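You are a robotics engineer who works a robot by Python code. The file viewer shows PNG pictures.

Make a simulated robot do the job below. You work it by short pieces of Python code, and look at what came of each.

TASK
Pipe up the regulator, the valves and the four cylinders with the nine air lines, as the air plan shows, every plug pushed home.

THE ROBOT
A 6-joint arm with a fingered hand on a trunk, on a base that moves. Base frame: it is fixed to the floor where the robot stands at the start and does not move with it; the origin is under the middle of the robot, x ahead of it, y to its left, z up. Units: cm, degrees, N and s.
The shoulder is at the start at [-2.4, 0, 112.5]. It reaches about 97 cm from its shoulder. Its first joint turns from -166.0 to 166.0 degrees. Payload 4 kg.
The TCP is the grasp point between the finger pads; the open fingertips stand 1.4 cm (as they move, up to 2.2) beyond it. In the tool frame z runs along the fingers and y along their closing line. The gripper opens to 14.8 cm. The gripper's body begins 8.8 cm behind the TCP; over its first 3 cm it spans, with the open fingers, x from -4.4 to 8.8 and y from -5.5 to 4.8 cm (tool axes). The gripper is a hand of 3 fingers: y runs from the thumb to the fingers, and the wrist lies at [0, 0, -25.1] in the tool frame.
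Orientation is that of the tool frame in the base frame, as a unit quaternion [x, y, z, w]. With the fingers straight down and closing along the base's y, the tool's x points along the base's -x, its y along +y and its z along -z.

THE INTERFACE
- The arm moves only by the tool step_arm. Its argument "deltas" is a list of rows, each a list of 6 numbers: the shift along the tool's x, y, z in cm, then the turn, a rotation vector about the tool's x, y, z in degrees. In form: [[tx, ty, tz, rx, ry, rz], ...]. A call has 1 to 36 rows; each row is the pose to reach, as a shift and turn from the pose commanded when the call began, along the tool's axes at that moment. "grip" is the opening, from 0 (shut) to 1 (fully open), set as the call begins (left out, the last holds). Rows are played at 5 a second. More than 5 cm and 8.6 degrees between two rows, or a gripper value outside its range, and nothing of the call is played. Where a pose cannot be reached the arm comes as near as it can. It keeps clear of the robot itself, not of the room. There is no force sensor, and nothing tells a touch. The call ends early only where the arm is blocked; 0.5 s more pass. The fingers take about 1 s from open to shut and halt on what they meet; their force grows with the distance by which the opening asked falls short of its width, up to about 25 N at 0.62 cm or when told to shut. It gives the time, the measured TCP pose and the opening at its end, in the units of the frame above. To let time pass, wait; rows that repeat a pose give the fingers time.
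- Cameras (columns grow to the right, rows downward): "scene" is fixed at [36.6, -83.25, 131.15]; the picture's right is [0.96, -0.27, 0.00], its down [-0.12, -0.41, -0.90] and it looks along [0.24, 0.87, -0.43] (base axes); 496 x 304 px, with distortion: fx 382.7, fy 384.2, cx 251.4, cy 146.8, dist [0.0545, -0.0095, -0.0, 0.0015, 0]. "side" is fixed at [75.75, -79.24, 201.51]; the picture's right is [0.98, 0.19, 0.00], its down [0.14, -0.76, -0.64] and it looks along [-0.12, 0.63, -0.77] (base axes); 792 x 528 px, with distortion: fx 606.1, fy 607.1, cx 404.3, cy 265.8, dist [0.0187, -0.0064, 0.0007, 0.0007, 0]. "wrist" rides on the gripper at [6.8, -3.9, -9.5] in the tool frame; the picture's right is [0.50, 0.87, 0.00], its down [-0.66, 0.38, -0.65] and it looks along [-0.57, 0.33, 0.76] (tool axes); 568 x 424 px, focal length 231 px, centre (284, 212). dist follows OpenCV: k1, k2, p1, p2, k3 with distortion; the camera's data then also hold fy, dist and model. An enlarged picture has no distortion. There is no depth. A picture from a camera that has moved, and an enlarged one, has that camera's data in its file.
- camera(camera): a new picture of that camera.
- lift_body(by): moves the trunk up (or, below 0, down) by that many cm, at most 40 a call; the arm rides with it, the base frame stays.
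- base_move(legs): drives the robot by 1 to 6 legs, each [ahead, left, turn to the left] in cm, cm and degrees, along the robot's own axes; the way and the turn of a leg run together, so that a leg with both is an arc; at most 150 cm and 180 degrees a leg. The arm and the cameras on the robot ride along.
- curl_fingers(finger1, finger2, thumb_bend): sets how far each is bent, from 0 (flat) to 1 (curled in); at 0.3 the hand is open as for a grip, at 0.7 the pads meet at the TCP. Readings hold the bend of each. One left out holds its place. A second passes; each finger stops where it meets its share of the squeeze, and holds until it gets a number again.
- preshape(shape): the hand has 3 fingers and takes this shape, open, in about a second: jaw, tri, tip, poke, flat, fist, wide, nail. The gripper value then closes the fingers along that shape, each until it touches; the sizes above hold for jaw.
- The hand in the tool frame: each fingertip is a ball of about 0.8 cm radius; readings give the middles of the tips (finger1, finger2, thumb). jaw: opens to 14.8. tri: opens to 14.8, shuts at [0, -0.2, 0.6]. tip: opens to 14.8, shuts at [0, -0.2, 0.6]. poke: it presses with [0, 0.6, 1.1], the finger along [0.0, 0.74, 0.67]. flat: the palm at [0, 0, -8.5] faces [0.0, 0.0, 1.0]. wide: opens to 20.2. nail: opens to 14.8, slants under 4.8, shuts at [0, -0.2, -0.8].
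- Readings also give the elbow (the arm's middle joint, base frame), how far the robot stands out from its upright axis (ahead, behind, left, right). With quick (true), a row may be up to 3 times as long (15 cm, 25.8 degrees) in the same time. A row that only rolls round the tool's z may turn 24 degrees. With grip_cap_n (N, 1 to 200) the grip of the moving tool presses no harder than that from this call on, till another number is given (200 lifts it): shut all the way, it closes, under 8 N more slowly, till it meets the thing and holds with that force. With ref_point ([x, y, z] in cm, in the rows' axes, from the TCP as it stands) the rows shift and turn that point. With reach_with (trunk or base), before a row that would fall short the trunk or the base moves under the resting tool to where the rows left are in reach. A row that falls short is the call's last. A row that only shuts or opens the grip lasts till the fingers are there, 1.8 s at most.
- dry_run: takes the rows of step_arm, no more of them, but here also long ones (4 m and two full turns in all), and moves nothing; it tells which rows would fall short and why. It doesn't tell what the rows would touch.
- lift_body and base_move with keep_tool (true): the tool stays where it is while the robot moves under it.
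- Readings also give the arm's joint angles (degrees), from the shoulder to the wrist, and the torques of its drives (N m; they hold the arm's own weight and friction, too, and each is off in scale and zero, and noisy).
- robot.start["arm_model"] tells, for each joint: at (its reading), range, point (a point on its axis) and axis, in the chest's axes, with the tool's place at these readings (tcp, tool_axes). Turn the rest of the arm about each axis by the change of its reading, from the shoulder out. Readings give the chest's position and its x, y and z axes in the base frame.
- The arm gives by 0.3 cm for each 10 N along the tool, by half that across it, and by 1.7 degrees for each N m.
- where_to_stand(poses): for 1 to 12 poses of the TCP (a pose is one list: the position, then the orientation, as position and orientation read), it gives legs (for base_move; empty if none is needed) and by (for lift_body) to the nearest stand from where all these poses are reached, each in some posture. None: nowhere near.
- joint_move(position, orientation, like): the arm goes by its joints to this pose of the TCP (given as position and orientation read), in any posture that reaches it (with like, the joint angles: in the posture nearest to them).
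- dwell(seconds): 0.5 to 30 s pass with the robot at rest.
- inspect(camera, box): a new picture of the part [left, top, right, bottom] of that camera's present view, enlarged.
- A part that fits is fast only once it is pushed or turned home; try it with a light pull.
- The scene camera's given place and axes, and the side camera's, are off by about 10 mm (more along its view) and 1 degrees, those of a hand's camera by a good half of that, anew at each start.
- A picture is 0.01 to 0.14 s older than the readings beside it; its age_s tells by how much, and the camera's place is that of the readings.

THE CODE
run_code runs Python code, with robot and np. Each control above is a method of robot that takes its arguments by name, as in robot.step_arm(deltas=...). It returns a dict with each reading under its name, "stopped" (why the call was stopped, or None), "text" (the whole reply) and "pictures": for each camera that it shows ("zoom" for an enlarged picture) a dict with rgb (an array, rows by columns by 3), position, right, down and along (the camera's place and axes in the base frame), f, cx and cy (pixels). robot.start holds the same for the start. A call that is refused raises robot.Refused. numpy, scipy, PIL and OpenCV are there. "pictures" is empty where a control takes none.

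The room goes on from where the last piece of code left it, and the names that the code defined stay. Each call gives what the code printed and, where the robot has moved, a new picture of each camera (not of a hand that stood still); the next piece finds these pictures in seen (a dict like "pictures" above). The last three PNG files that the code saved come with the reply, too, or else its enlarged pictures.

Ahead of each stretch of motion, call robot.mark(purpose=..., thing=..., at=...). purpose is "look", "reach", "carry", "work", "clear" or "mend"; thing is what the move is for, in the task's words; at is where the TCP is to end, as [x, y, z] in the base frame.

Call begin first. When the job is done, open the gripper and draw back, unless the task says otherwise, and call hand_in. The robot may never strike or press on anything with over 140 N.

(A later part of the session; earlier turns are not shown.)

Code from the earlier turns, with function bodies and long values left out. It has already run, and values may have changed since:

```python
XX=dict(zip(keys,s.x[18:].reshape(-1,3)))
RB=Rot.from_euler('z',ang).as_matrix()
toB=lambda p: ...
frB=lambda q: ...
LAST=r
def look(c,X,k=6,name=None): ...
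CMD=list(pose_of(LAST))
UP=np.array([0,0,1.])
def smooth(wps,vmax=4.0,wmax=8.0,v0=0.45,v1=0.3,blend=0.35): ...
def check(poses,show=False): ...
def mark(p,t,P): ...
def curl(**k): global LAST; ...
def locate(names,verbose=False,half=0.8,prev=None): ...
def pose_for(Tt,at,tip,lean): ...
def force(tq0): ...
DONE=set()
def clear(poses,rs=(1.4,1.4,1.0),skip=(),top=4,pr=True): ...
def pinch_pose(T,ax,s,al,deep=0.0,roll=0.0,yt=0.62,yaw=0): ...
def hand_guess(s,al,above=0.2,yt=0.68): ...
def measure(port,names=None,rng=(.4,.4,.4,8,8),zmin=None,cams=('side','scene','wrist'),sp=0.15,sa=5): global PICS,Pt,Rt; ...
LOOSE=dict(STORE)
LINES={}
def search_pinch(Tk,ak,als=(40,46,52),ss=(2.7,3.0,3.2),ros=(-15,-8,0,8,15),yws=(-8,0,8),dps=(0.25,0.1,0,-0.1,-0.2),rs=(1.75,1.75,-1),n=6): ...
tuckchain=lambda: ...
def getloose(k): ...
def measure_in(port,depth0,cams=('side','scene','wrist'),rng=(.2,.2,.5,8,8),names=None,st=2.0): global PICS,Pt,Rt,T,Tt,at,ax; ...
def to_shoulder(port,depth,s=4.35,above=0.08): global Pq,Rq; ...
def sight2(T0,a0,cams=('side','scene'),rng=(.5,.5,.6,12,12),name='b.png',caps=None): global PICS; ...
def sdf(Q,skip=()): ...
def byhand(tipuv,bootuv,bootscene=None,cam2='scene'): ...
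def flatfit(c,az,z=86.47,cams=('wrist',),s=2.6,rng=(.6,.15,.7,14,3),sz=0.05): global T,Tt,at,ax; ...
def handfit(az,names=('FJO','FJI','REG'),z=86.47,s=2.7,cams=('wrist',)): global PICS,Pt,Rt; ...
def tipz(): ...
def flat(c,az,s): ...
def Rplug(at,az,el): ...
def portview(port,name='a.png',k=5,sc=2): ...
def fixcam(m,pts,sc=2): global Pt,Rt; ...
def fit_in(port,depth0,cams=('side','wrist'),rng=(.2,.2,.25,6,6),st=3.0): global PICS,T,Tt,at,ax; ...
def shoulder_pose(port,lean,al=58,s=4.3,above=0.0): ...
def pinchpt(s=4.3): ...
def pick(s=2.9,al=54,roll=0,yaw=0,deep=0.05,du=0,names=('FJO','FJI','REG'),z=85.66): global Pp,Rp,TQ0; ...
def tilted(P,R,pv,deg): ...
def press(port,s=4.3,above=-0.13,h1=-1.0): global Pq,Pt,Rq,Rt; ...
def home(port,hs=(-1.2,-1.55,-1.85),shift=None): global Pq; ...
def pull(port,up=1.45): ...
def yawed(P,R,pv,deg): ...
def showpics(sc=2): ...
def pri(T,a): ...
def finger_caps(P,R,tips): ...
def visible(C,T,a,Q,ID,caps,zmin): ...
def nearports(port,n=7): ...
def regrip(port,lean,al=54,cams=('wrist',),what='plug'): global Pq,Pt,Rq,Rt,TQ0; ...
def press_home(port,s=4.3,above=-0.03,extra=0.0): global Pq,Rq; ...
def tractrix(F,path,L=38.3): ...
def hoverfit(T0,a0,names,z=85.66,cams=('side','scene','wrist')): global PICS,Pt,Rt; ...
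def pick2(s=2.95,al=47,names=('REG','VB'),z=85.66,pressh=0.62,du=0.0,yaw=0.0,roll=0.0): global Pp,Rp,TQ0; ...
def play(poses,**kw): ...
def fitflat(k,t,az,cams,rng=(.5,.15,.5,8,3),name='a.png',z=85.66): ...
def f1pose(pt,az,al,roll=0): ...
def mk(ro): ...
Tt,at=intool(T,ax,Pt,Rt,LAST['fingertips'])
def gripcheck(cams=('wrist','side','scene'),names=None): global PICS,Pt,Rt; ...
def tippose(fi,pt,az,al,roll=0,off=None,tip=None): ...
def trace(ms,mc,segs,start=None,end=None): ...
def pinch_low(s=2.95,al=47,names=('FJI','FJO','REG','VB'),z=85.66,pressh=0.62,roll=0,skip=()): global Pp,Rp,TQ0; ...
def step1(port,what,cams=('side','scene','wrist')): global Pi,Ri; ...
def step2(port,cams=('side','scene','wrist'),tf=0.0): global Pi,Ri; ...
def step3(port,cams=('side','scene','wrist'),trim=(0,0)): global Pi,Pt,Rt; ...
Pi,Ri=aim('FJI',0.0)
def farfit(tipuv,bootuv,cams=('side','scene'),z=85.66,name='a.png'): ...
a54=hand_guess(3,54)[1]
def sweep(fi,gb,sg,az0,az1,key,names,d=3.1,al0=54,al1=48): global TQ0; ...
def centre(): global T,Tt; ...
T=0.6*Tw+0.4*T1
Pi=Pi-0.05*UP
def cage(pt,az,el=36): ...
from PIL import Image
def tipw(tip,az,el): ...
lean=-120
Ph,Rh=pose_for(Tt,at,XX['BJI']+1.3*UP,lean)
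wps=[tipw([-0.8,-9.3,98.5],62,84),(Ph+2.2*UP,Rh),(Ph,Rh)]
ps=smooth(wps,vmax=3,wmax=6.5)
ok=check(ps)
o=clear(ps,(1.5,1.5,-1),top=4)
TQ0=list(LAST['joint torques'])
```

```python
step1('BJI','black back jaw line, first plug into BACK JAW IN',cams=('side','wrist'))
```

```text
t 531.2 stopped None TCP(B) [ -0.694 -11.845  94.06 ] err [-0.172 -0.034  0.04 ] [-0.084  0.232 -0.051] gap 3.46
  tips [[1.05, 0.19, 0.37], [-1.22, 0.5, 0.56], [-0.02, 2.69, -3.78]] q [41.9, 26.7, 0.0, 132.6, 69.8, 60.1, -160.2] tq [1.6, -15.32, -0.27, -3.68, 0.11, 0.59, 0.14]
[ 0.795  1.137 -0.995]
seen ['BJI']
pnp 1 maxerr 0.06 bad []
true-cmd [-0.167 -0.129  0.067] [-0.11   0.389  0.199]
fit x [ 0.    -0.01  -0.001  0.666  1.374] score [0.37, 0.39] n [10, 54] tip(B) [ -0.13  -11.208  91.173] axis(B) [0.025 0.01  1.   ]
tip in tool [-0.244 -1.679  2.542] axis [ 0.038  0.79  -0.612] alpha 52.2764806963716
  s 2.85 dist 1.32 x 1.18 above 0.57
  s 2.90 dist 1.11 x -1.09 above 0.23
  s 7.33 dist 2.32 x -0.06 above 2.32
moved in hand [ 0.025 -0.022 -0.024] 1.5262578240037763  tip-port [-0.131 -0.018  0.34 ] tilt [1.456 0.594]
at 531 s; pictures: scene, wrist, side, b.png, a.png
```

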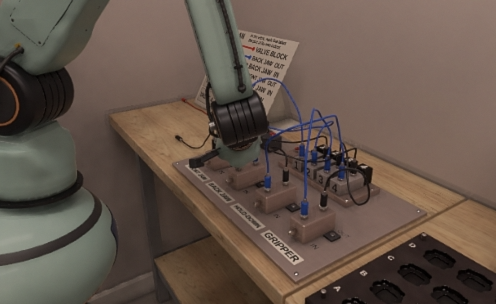

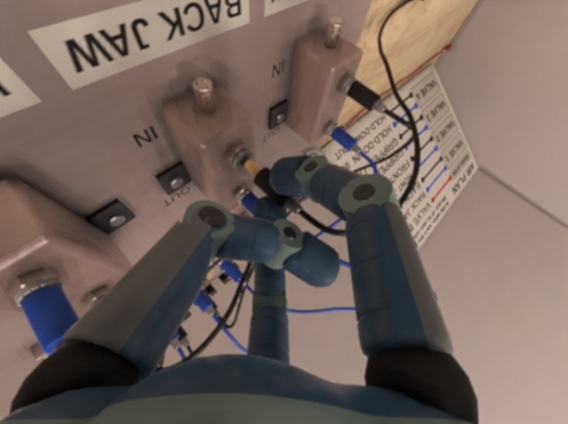

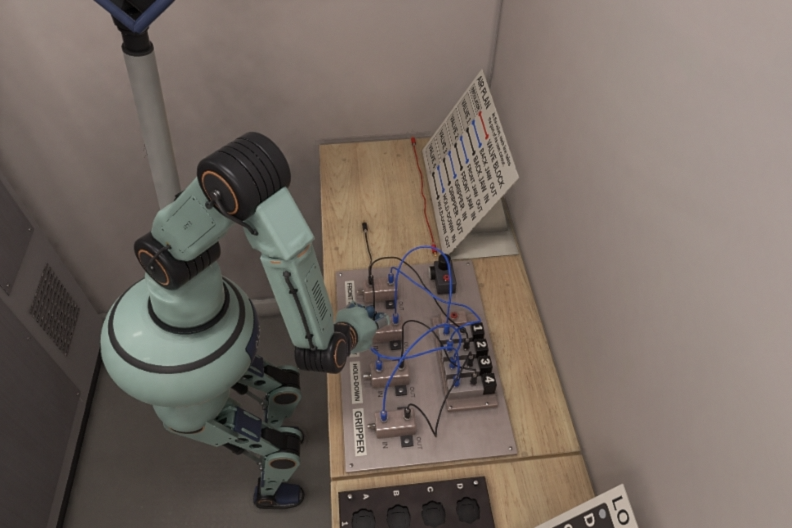

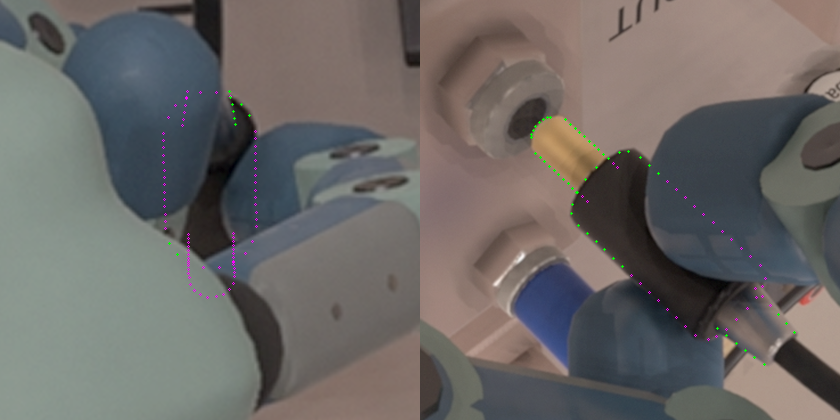

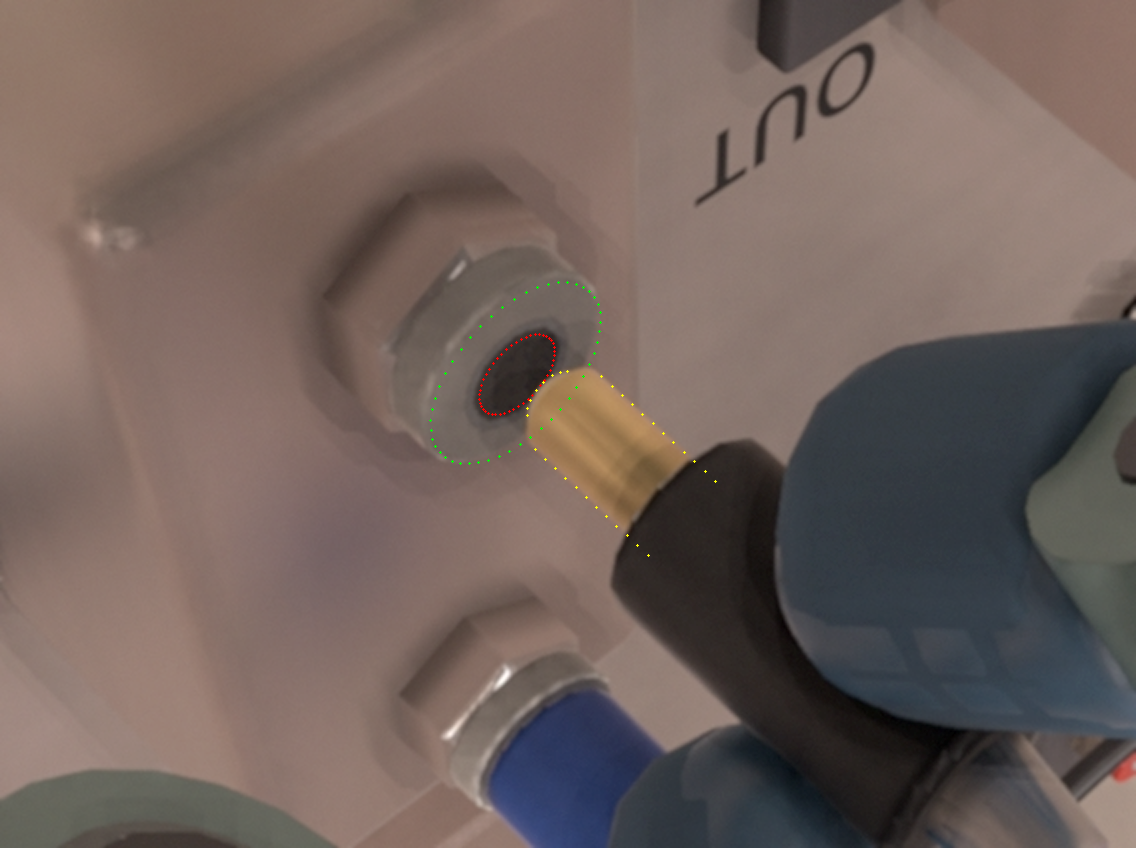

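```python
T=T+RB@[0.045,0.012,0]
step2('BJI',cams=('side','wrist'))
```

```text
t 531.8 stopped None TCP(B) [ -0.502 -11.831  93.48 ] err [-0.065 -0.026 -0.05 ] [-0.217  0.407  0.278] gap 3.46
  tips [[1.05, 0.19, 0.37], [-1.22, 0.5, 0.56], [-0.02, 2.69, -3.78]] q [41.6, 27.5, 0.0, 132.4, 70.4, 59.8, -160.9] tq [1.57, -15.65, -0.1, -3.4, 0.16, 0.57, 0.07]
[ 0.59   0.905 -0.741]
seen []
true-cmd [-0.075 -0.147 -0.109] [-0.184  0.363  0.21 ]
fit x [-0.03  -0.014 -0.008  0.77   0.804] score [0.31, 0.4] n [10, 39] tip(B) [  0.019 -11.269  90.5  ] axis(B) [0.039 0.025 0.999]
tip in tool [-0.242 -1.719  2.503] axis [ 0.033  0.802 -0.597] alpha 53.34762819950497
  s 2.85 dist 1.33 x 1.20 above 0.57
  s 2.91 dist 1.10 x -1.07 above 0.23
  s 7.29 dist 2.41 x -0.02 above 2.40
moved in hand [ 0.002 -0.04  -0.039] 1.113385548622668  tip-port [ 0.018 -0.079 -0.333] tilt [2.233 1.437]
at 532 s; pictures: scene, wrist, side, b.png, a.png
```

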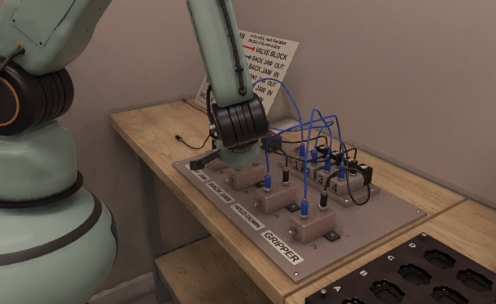

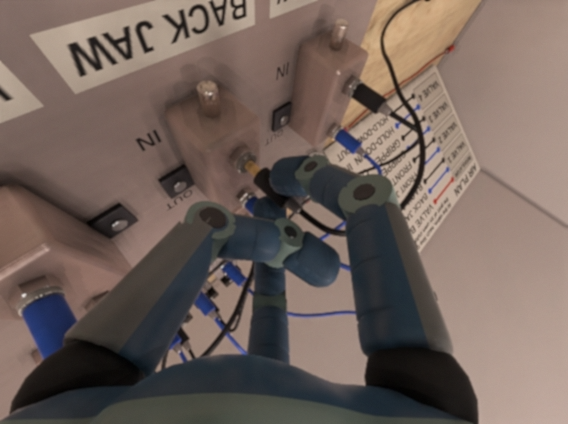

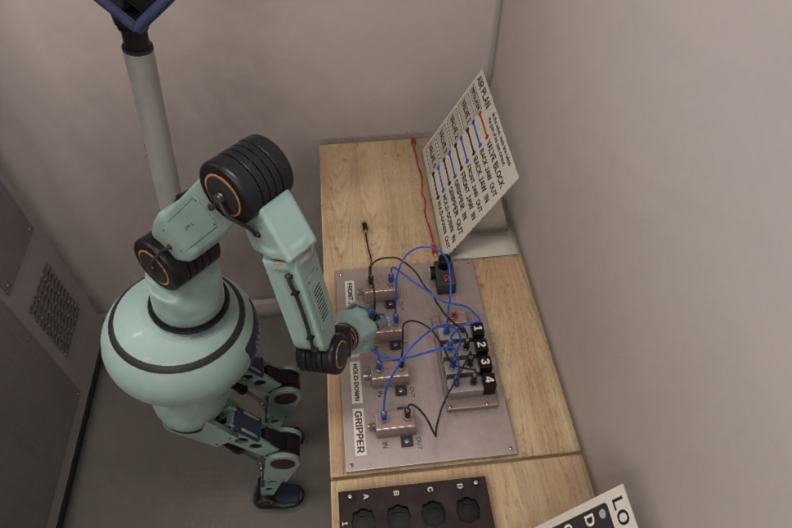

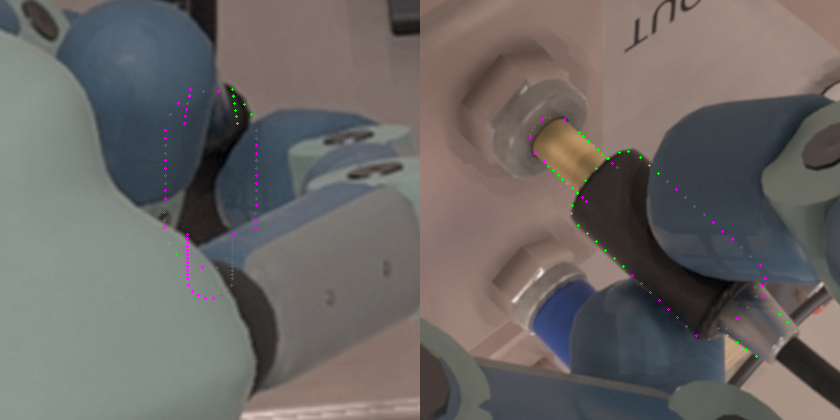

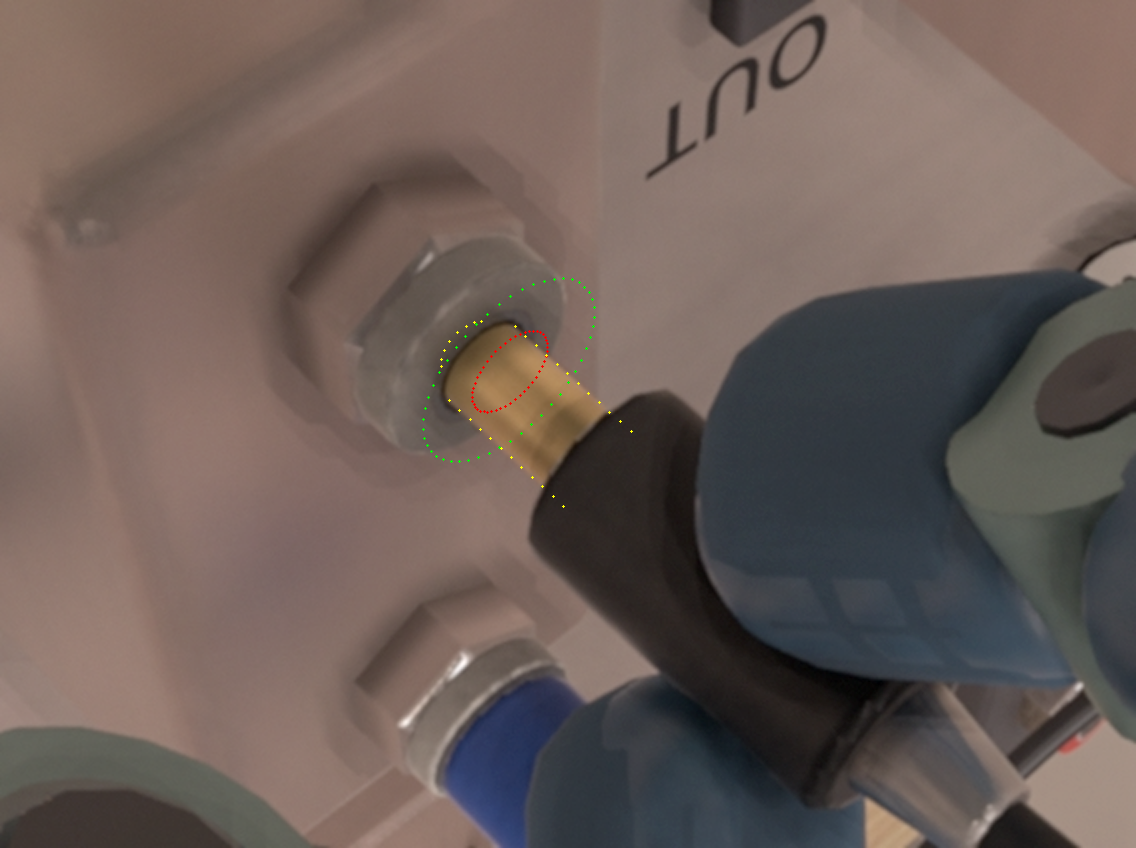

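```python
play([(Pi+UP*h,Ri) for h in (-0.35,-0.58,-0.73)]);print(force(TQ0))
Pt,Rt=locate(nearports('BJI'));T=Pt+Rt@Tt;ax=Rt@at;m=portview('BJI')
```

```text
t 532.8 stopped None TCP(B) [ -0.619 -11.941  93.02 ] err [-0.183 -0.136  0.07 ] [-0.179  0.388  0.01 ] gap 3.43
  tips [[0.98, 0.3, 0.41], [-1.18, 0.66, 0.61], [-0.02, 2.69, -3.78]] q [41.7, 28.4, 0.0, 132.4, 70.8, 59.6, -161.8] tq [1.25, -14.01, 0.03, -3.21, 0.04, 0.02, 0.07]
[0.055 0.137 2.974]
seen []
true-cmd [-0.097 -0.161  0.054] [-0.065  0.4    0.234]
at 533 s; pictures: scene, wrist, side, a.png
```

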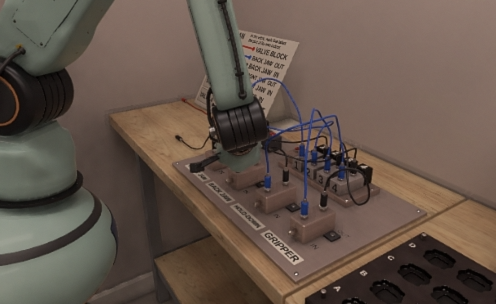

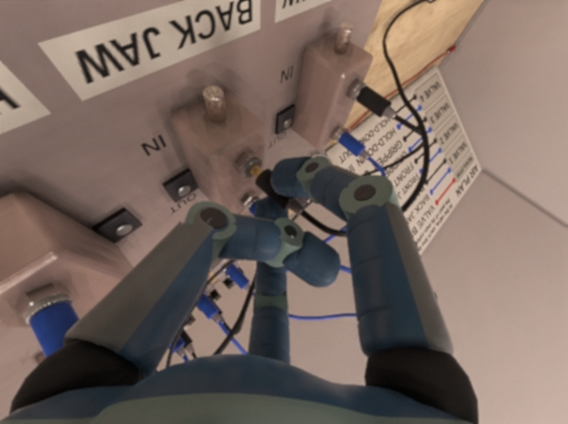

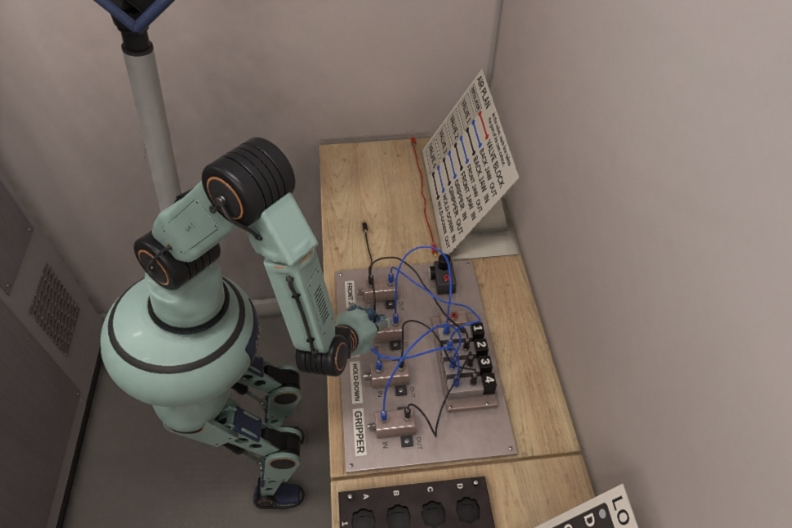

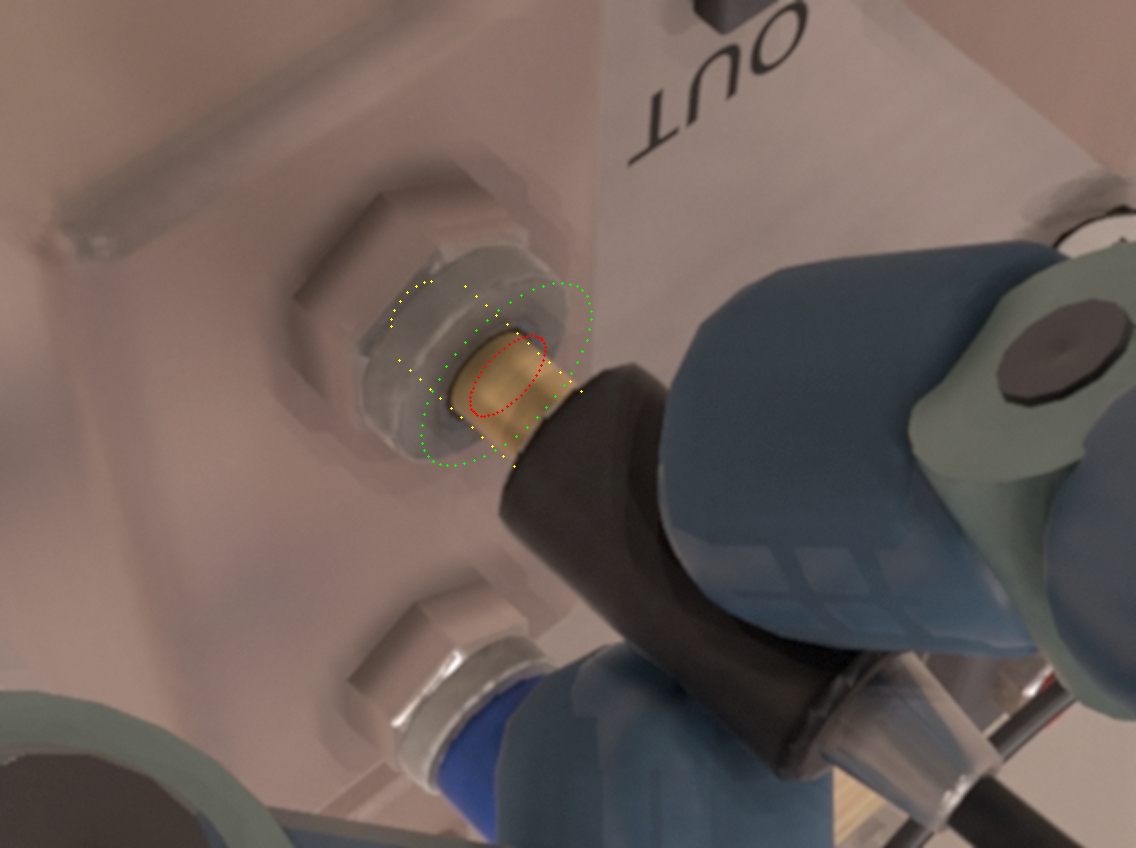

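```python
fixcam(m,{'BJI':(484,370)});fit_in('BJI',0.57,cams=('wrist',))
OFF=Pt-CMD[0]
dep=XX['BJI'][2]-T[2];assert 0.45<dep<0.7
regrip('BJI',lean,53,('wrist',),'black back jaw line, first plug');m=portview('BJI')
```

```text
{'BJI': array([0.058, 0.012])} true-cmd [-0.078 -0.075  0.166]
fit x [0.026 0.018 0.114 1.158 1.142] score [0.39] n [39] tip(B) [ -0.005 -11.188  90.378] axis(B) [0.02 0.02 1.  ]
tip in tool [-0.215 -1.584  2.383] axis [ 0.048  0.794 -0.606] alpha 52.66583669266915
  s 2.75 dist 1.14 x 1.06 above 0.42
  s 2.81 dist 1.10 x -1.10 above 0.05
  s 7.14 dist 2.31 x -0.15 above 2.30
tip-port [-0.006  0.002 -0.455] tilt [1.141 1.157]
rows 3 ik err 0.00 min [  42.   27.    0.  132.   71.   60. -164.] max [  42.   28.    0.  132.   71.   62. -163.] end [  42.   27.    0.  132.   71.   62. -164.]
clear: f2d-plugBJO 1.48 @1 | f2dT-portBJO 3.00 @0 | f2dT-BJ 3.24 @0
t 534.1 None bend [0.64, 0.64, 1.0] tips [[1.72, 0.92, 0.59], [-1.72, 0.96, 0.64], [0.03, 2.72, -3.69]] err [-0.051 -0.082  0.03 ] tq [1.64, -15.28, -0.49, -3.64, 0.12, 0.61, 0.11]
t 535.0 stopped None TCP(B) [ -0.218 -11.552  94.55 ] err [-0.076 -0.005  0.012] [-0.187  0.401  0.048] gap 3.25
  tips [[1.72, 0.92, 0.59], [-1.72, 0.96, 0.64], [-0.02, 2.83, -3.54]] q [41.8, 26.8, 0.0, 132.3, 70.4, 61.6, -163.9] tq [1.89, -13.93, -0.21, -3.53, 0.21, 0.74, 0.08]
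seen []
true-cmd [-0.068 -0.034 -0.04 ] [-0.311  0.478 -0.008]
fit x [ 0.013 -0.041  0.046  0.372 -1.758] score [0.45] n [62] tip(B) [ -0.003 -11.185  90.424] axis(B) [-0.031  0.006  1.   ]
tip in tool [ 0.002 -2.96   2.834] axis [ 0.034  0.787 -0.616] alpha 51.961281171138
  s 4.49 dist 1.69 x 1.56 above -0.63
  s 4.38 dist 2.00 x -1.87 above -0.69
  s 8.48 dist 1.48 x -0.31 above 1.45
tip-port [-0.005  0.005 -0.409] tilt [-1.757  0.372]
pinch point: s 4.20 above -0.33 side -0.15
at 535 s; pictures: scene, wrist, side, b.png, a.png
```

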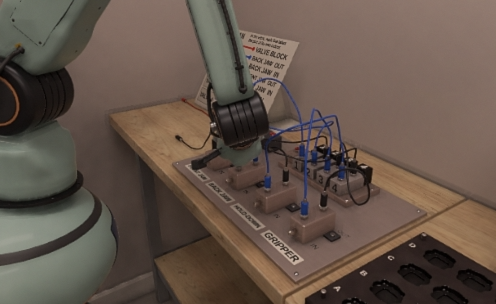

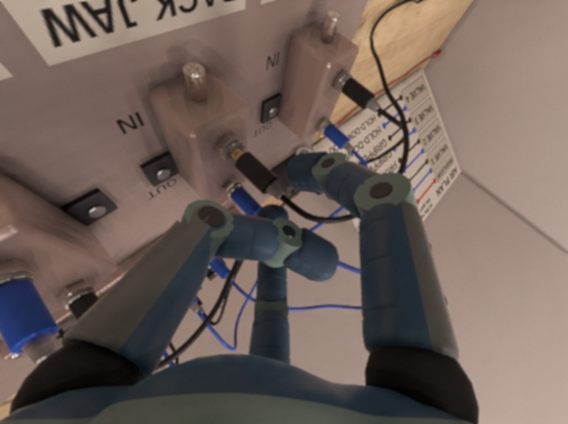

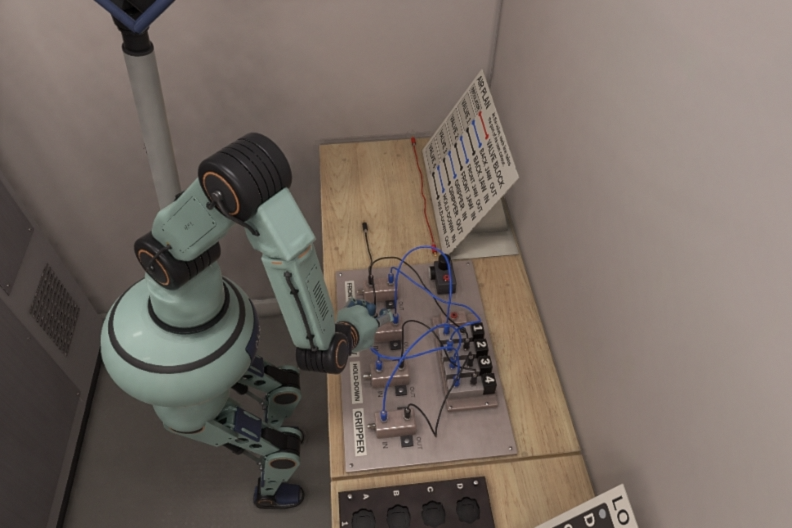

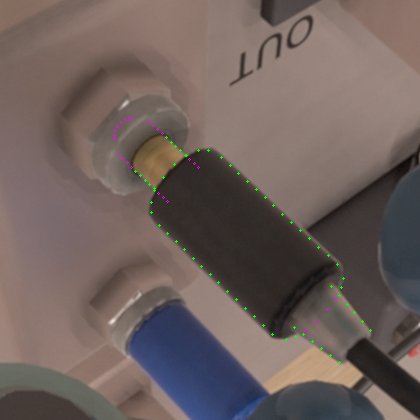

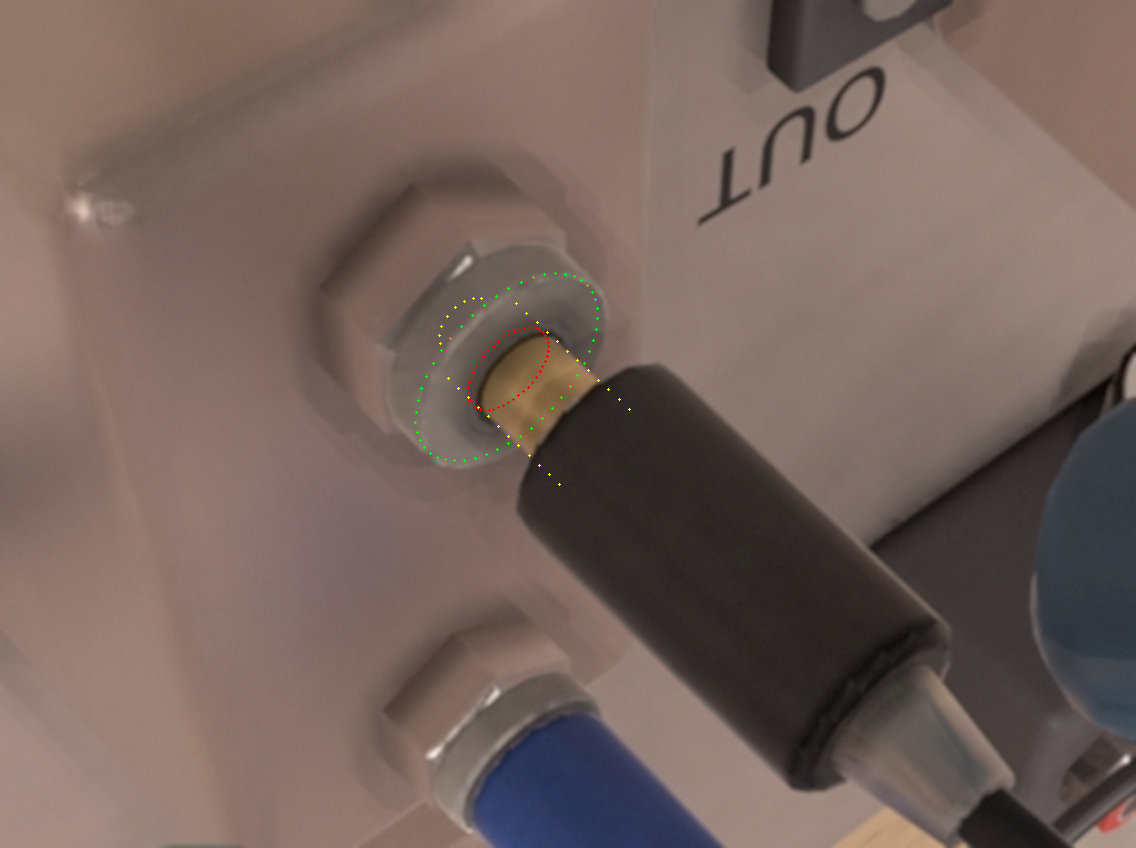

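```python
fixcam(m,{'BJI':(518,375)});fit_in('BJI',0.5,cams=('side','wrist'),st=2.0);pinchpt()
```

```text
{'BJI': array([-0.024, -0.014])} true-cmd [-0.088 -0.061 -0.094]
fit x [ 0.032  0.027 -0.048  1.188  1.431] score [0.58, 0.42] n [12, 60] tip(B) [ -0.002 -11.183  90.285] axis(B) [0.025 0.021 0.999]
tip in tool [-0.004 -3.005  2.914] axis [-0.007  0.811 -0.585] alpha 54.223954674448564
  s 4.53 dist 1.80 x 1.75 above -0.41
  s 4.56 dist 1.75 x -1.69 above -0.47
  s 8.51 dist 1.83 x 0.04 above 1.83
tip-port [-0.003  0.007 -0.548] tilt [1.43  1.188]
pinch point: s 4.30 above -0.12 side 0.03
at 535 s; pictures: b.png
```

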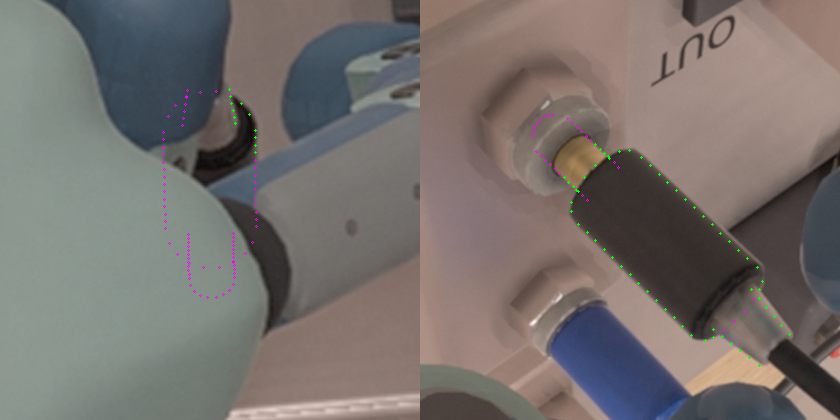

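```python
press_home('BJI',s=4.25,above=-0.16)
```

```text
t 536.2 None bend [0.71, 0.71, 1.0] tips [[0.77, 0.22, 0.21], [-0.81, 0.28, 0.34], [-0.04, 2.71, -3.81]] err [-0.101 -0.154  0.062] tq [1.74, -13.5, -0.36, -3.74, -0.03, -0.27, 0.11]
t 537.9 stopped None TCP(B) [ -0.531 -11.79   93.29 ] err [-0.318 -0.177  0.574] [ 0.207 -0.106 -0.116] gap 2.96
  tips [[0.83, 0.72, 0.49], [-0.87, 0.75, 0.4], [-0.02, 2.67, -3.63]] q [42.2, 29.2, 0.0, 132.1, 71.5, 61.5, -166.5] tq [2.09, -9.02, -0.05, -2.39, -0.62, -2.98, 0.09]
F [ 1.048  1.541 17.599]
at 538 s; pictures: scene, wrist, side, a.png
```

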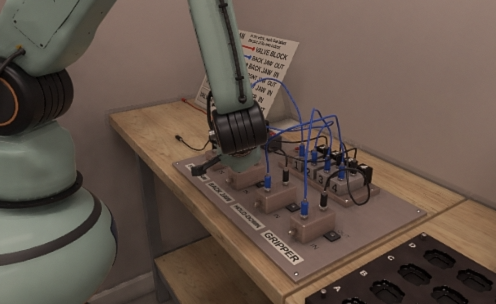

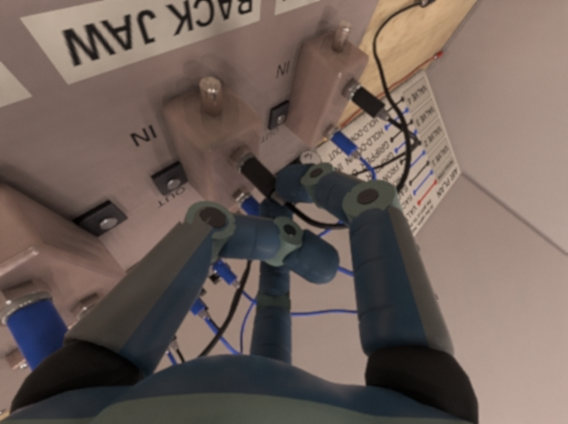

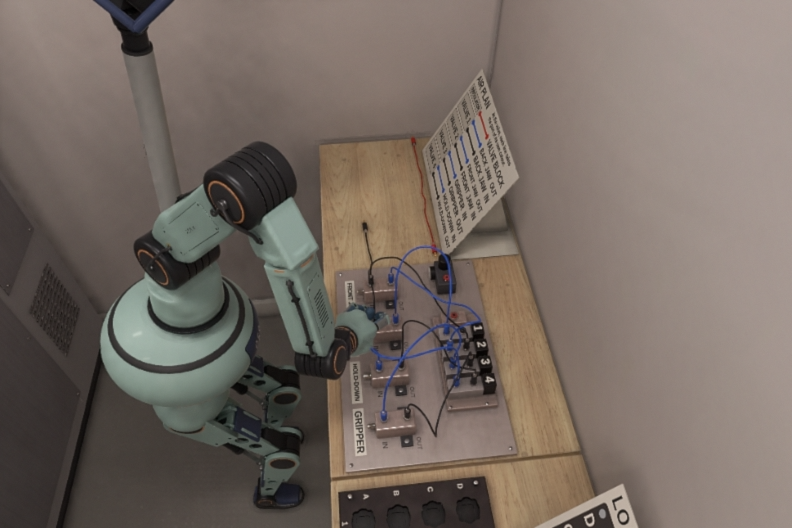

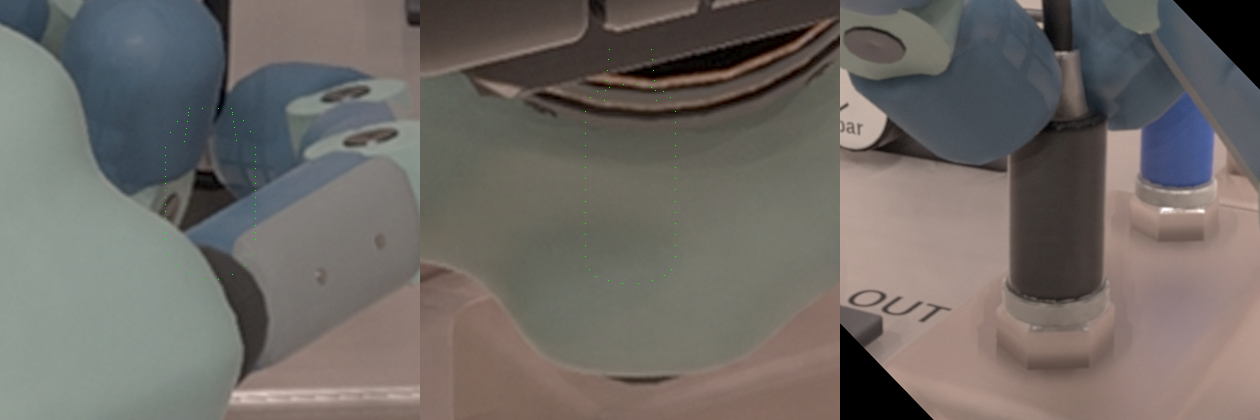

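```python
pull('BJI',1.45)
X=frB([1,18,85.7])
PICS={c:look(c,X,6) for c in ('side','scene')}
Image.fromarray(PICS['side']['rgb']).save('a.png')
```

```text
t 539.5 stopped None TCP(B) [ -0.181 -11.364  94.21 ] err [-0.093  0.033  0.044] [-0.088  0.246 -0.009] gap 3.42
  tips [[0.9, 0.1, 0.3], [-0.92, 0.08, 0.36], [-0.06, 2.74, -3.77]] q [41.7, 27.4, 0.0, 132.5, 71.0, 61.4, -164.7] tq [2.1, -16.41, 0.07, -4.17, 0.41, 1.45, 0.09]
F [ 0.476  1.249 -4.907]
at 540 s; pictures: scene, wrist, side, b.png, a.png
```

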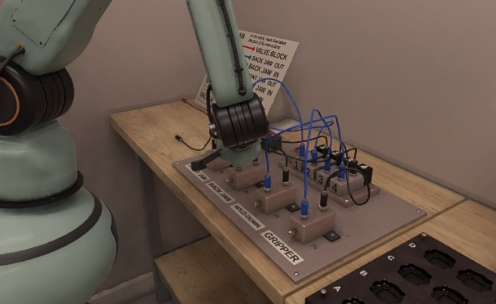

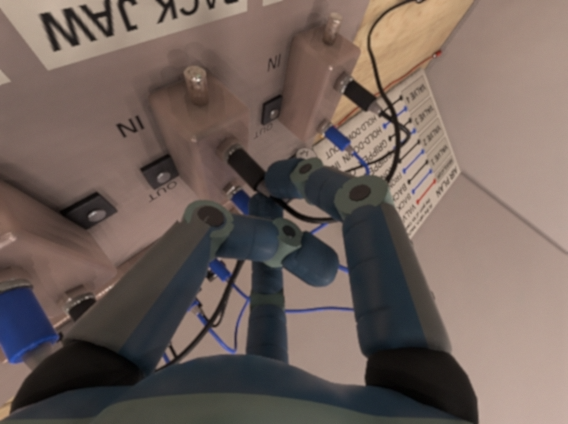

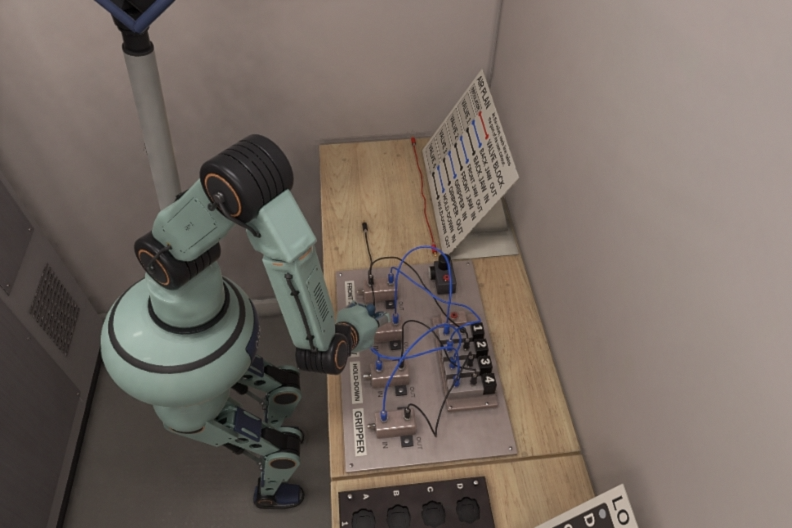

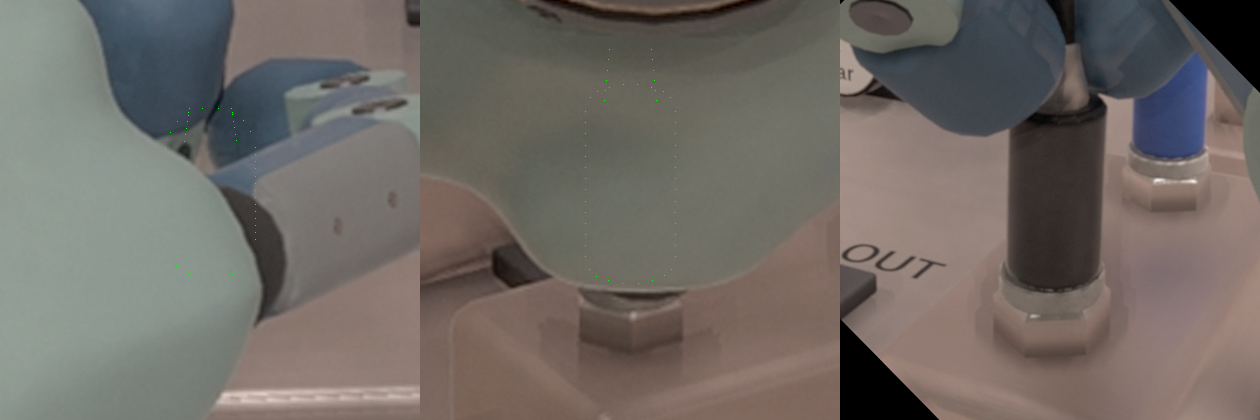

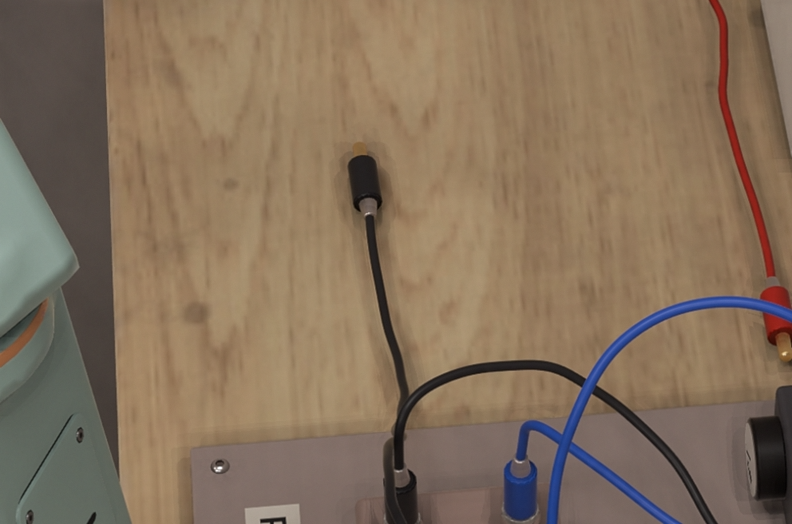

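```python
DONE.add('BJI')
Tf,af=farfit((359,143),(370,214))
b=af@RB;azf=np.degrees(np.arctan2(b[1],b[0]));print(azf)
Pf,Rf=pinch_pose(Tf,af,2.9,47,0,0,0.65,0);Ph=Pf+2.2*UP
clear([(Pf,Rf)],(1.8,1.8,-1),top=6,skip=('table',))
W1=(CMD[0]-2.5*CMD[1][:,2]+0.3*UP,CMD[1])
wps=[W1,(frB([-2.5,-11.5,102.5]),Rplug(a54,54,72)),(frB([-2,1,106]),Rplug(a54,18,42)),(frB([-0.5,15,100]),Rplug(a54,-45,24)),(Ph+3.5*UP,Rplug(a54,azf+5,3)),(Ph,Rf)]
ps=smooth(wps,vmax=4,wmax=8);ok=check(ps);o=clear(ps[3:],(1.8,1.8,-1),top=6)
```

```text
[-0.2   25.084 85.66 ] [-0.015 20.782 85.66 ] -87.5369028796125
fit x [ 0.027  0.012  0.228 -0.332 -0.61 ] score [0.44, 0.53] n [74, 68] tip(B) [-0.228 24.948 85.685] axis(B) [ 0.049 -0.999 -0.011]
-87.20460557456512
clear: wrist-25-linek3 1.37 @0 | wrist-25-lineb3 4.63 @0 | wrist-25-plugFJI 4.68 @0 | wrist-25-plugFJO 5.29 @0 | wrist-12-board 7.17 @0 | wrist-25-portFJI 8.45 @0
rows 26 ik err 0.00 min [ -23.  -10.    0.  116.   -1.   35. -163.] max [ 44.  32.   0. 140.  85.  63.  61.] end [-14.  32.   0. 126.  85.  41.  22.]
clear: f1dT-table 1.76 @22 | f2m-lineb4 3.30 @1 | wrist-25-linek3 3.45 @22 | wrist-25-lineb3 6.41 @22 | wrist-25-plugFJI 6.69 @22 | f2dT-plugBJI 6.99 @0
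at 540 s; pictures: a.png
```

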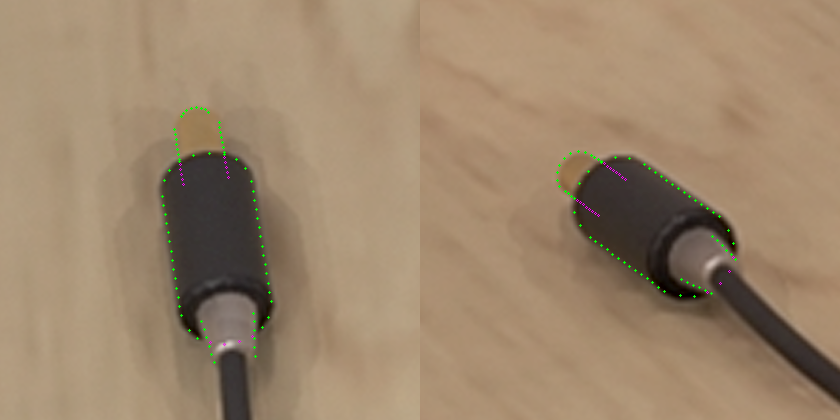

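```python
assert ok
mark('clear','black back jaw line, first plug',W1[0])
curl(finger1=0.652,finger2=0.652)
mark('reach','black back jaw line, second plug',Pf)
play(ps)
hoverfit(Tf,af,['REG','S1','S2'],cams=('scene','wrist'))
```

```text
t 541.4 None bend [0.65, 0.65, 0.99] tips [[1.43, 0.83, 0.63], [-1.54, 0.8, 0.6], [0.02, 2.76, -3.55]] err [-0.103  0.036  0.074] tq [1.55, -14.76, -0.29, -3.45, 0.17, 0.6, 0.02]
t 547.0 stopped None TCP(B) [-0.383 22.215 88.85 ] err [-0.291  0.051  0.171] [-0.344  0.213  0.217] gap 3.23
  tips [[1.43, 0.83, 0.63], [-1.48, 0.9, 0.65], [0.02, 2.76, -3.55]] q [-14.3, 31.3, 0.0, 126.5, 84.5, 40.7, 22.3] tq [-0.32, -17.13, -0.14, -3.91, 0.17, 0.55, 0.02]
seen []
true-cmd [-0.279 -0.225 -0.053] [-0.211  0.178  0.239]
fit x [ 0.081  0.074  0.171 -0.111  0.359] score [0.58, 0.35] n [47, 45] tip(B) [-0.303 24.773 85.727] axis(B) [ 0.051 -0.999  0.006]
tip in tool [ 0.227 -0.062  4.048] axis [-0.002  0.722 -0.692] alpha 46.23378950192381
  s 3.01 dist 2.21 x 1.21 above 1.85
  s 3.05 dist 2.47 x -1.70 above 1.79
  s 7.29 dist 3.54 x -0.19 above 3.54
az -87.09345382069672
[87.82 87.77]
at 547 s; pictures: scene, wrist, side, b.png
```

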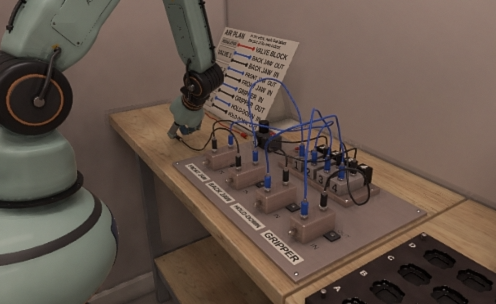

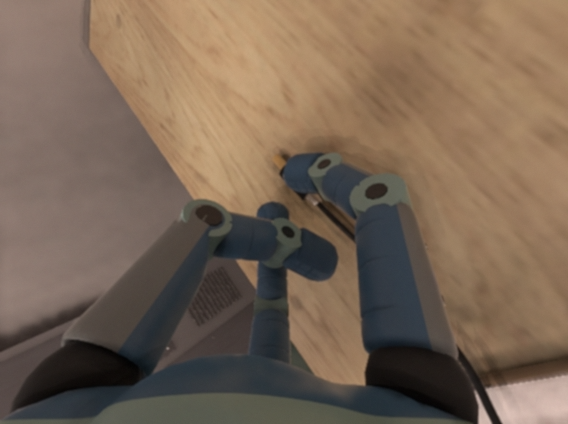

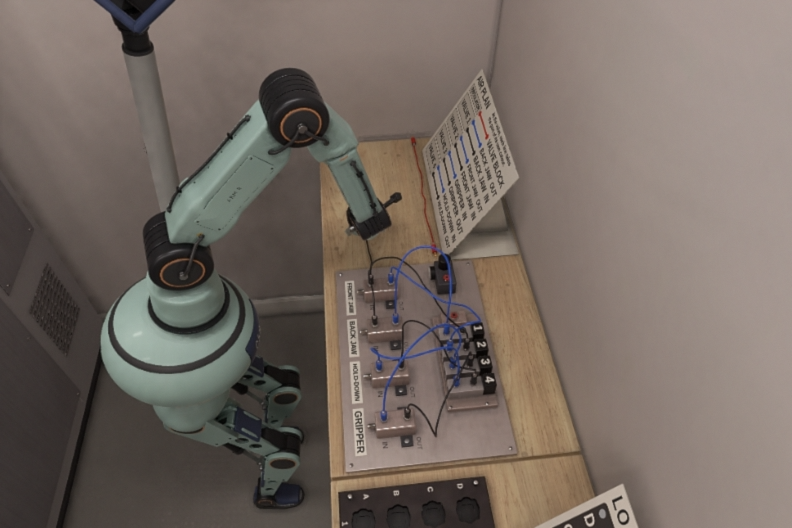

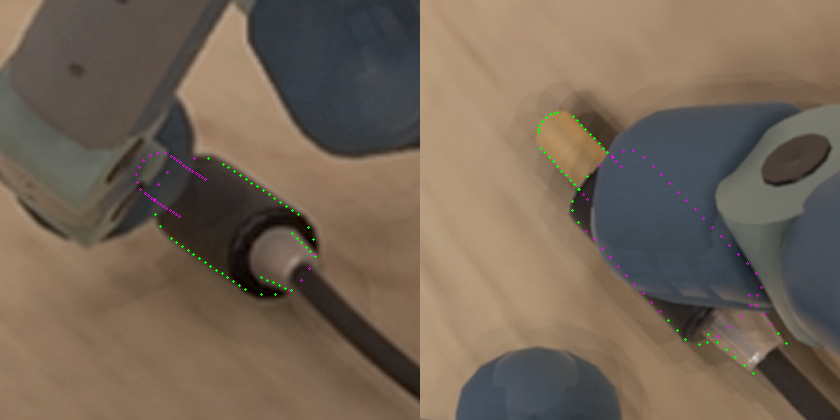

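```python
pick2(s=2.95,al=47,names=('REG','S1'),pressh=0.66)
for lean in (45,55,65,75,85,95,105):
    P,R=pose_for(Tt,at,XX['V1k']-0.55*UP,lean);print('lean',lean)
    clear([(P,R)],(1.5,1.5,-1),top=6,skip=('portV1k',))
    Ts,as_=hand_guess(4.3,53,-0.13);P,R=pose_for(Ts,as_,XX['V1k']-1.2*UP,lean)
    check(smooth([(frB([14,8,104]),Rplug(at,(-93+lean-180)/2,45)),(P,R)]));clear([(P,R)],(1.5,1.5,-1),top=6,skip=('portV1k',))
```

```text
t 548.4 stopped None TCP(B) [-0.087 22.156 86.72 ] err [-0.207 -0.017  0.399] [0.158 0.258 0.112] gap 3.22
  tips [[1.43, 0.67, 0.47], [-1.45, 0.57, 0.58], [0.02, 2.76, -3.55]] q [-14.2, 34.6, 0.0, 125.1, 86.2, 40.5, 19.7] tq [0.31, -11.88, -0.4, -1.95, -0.45, -1.81, 0.11]
F [ 0.091  1.282 13.132] [85.91 85.91]
t 549.4 None bend [0.69, 0.69, 1.0] tips [[1.15, 0.25, 0.36], [-1.2, 0.15, 0.4], [-0.01, 2.72, -3.74]] err [-0.203  0.097 -0.081] tq [0.17, -17.38, -0.26, -3.81, 0.02, 0.37, 0.08]
F [ 0.264  1.8   -0.678] [85.8  85.85]
seen []
true-cmd [-0.15 -0.14 -0.07] [-0.031  0.366  0.003]
fit x [-0.004  0.018 -0.23  -0.395 -0.58 ] score [0.37] n [55] tip(B) [-0.202 25.256 85.69 ] axis(B) [ 0.058 -0.998 -0.01 ]
tip in tool [-0.004 -1.979  2.611] axis [ 0.007  0.738 -0.674] alpha 47.59104260273761
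  s 3.17 dist 1.14 x 1.13 above 0.16
  s 3.05 dist 1.23 x -1.22 above 0.20
  s 7.75 dist 1.52 x -0.06 above 1.52
az -86.69871970724917
lean 45
clear: f1m-lineb3 -0.57 @0 | wrist-25-wall -0.01 @0 | f2d-linek3 0.55 @0 | f2dT-plugV1b 1.17 @0 | f2d-lineb4 1.33 @0 | f1dT-plugV2k 1.76 @0
rows 16 ik err 0.00 min [-15.  20.   0.  36. -34.  32.  27.] max [ -3.  68.   0. 124.  82. 109. 142.] end [ -3.  68.   0.  36. -34. 109. 140.]
clear: wrist-25-wall -1.15 @0 | f1m-lineb3 -0.49 @0 | f2d-linek3 0.75 @0 | f2dT-plugV1b 1.34 @0 | f2d-lineb4 1.49 @0 | f1dT-plugV2k 1.90 @0
lean 55
clear: f1m-lineb3 -0.54 @0 | f2d-linek3 0.15 @0 | f2d-lineb4 0.88 @0 | f2d-plugV1b 1.01 @0 | f1dT-plugV2k 1.93 @0 | f1dT-sol1 1.96 @0
rows 15 ik err 0.00 min [-15.  20.   0.  51. -38.  33.  27.] max [ -6.  61.   0. 124.  81.  99. 139.] end [ -6.  61.   0.  51. -38.  99. 138.]
clear: f1m-lineb3 -0.49 @0 | f2d-linek3 0.31 @0 | f2d-lineb4 1.07 @0 | f2dT-plugV1b 1.19 @0 | wrist-25-sign 1.53 @0 | wrist-25-wall 1.61 @0
lean 65
clear: f1m-lineb3 -0.49 @0 | f2m-linek3 -0.22 @0 | f2d-lineb4 0.41 @0 | f2d-plugV1b 0.59 @0 | f1dT-sol1 1.91 @0 | f1dT-plugV2k 2.13 @0
rows 15 ik err 0.00 min [-15.  20.   0.  63. -43.  33.  27.] max [ -7.  55.   0. 124.  81.  90. 137.] end [ -7.  55.   0.  63. -43.  90. 137.]
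clear: f1m-lineb3 -0.51 @0 | f2d-linek3 -0.10 @0 | f2d-lineb4 0.59 @0 | f2d-plugV1b 0.81 @0 | wrist-25-sign 0.88 @0 | f1dT-sol1 2.15 @0
lean 75
clear: f2m-linek3 -0.66 @0 | f1m-lineb3 -0.50 @0 | f2d-lineb4 -0.02 @0 | f2d-plugV1b 0.14 @0 | f1dT-sol1 1.87 @0 | f1dT-plugV2k 2.35 @0
rows 15 ik err 0.00 min [-15.  20.   0.  74. -49.  34.  27.] max [ -9.  51.   0. 124.  81.  81. 137.] end [ -9.  51.   0.  74. -49.  81. 137.]
clear: f2d-linek3 -0.44 @0 | f1m-lineb3 -0.39 @0 | f2d-lineb4 0.15 @0 | f2d-plugV1b 0.41 @0 | f1dT-sol1 2.12 @0 | wrist-25-sign 2.19 @0
lean 85
clear: f2m-linek3 -1.04 @0 | f2m-lineb4 -0.48 @0 | f1m-lineb3 -0.40 @0 | f2d-plugV1b -0.21 @0 | f1dT-sol1 1.85 @0 | f2dT-portV1b 2.42 @0
rows 15 ik err 0.00 min [-16.  20.   0.  84. -55.  34.  27.] max [-10.  46.   0. 124.  80.  73. 137.] end [-10.  46.   0.  84. -55.  73. 137.]
clear: f2m-linek3 -0.76 @0 | f1d-lineb3 -0.42 @0 | f2m-lineb4 -0.25 @0 | f2d-plugV1b 0.03 @0 | f1dT-sol1 2.10 @0 | f2dT-portV1b 2.68 @0
lean 95
clear: f2m-linek3 -0.96 @0 | f2m-lineb4 -0.85 @0 | f1d-lineb3 -0.37 @0 | f2d-plugV1b -0.34 @0 | f1dT-sol1 1.84 @0 | f2dT-portV1b 2.46 @0
rows 15 ik err 0.00 min [-16.  20.   0.  93. -63.  35.  27.] max [-11.  42.   0. 124.  80.  66. 138.] end [-11.  42.   0.  93. -63.  66. 138.]
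clear: f2m-linek3 -0.91 @0 | f2m-lineb4 -0.75 @0 | f1d-lineb3 -0.43 @0 | f2d-plugV1b -0.20 @0 | f1dT-sol1 2.10 @0 | f2dT-portV1b 2.71 @0
lean 105
clear: f2m-lineb4 -0.88 @0 | f2m-linek3 -0.67 @0 | thm-lineb3 -0.43 @0 | f2d-plugV1b -0.16 @0 | f1dT-sol1 1.84 @0 | f2dT-plugV2k 2.36 @0
rows 15 ik err 0.00 min [-16.  20.   0.  95. -72.  35.  27.] max [-11.  38.   0. 124.  80.  59. 141.] end [-11.  38.   0. 101. -72.  59. 141.]
clear: f2m-lineb4 -0.98 @0 | f2m-linek3 -0.78 @0 | f1d-lineb3 -0.56 @0 | f2d-plugV1b -0.17 @0 | f1dT-sol1 2.10 @0 | f2dT-plugV2k 2.51 @0
at 549 s; pictures: scene, wrist, side, b.png
```

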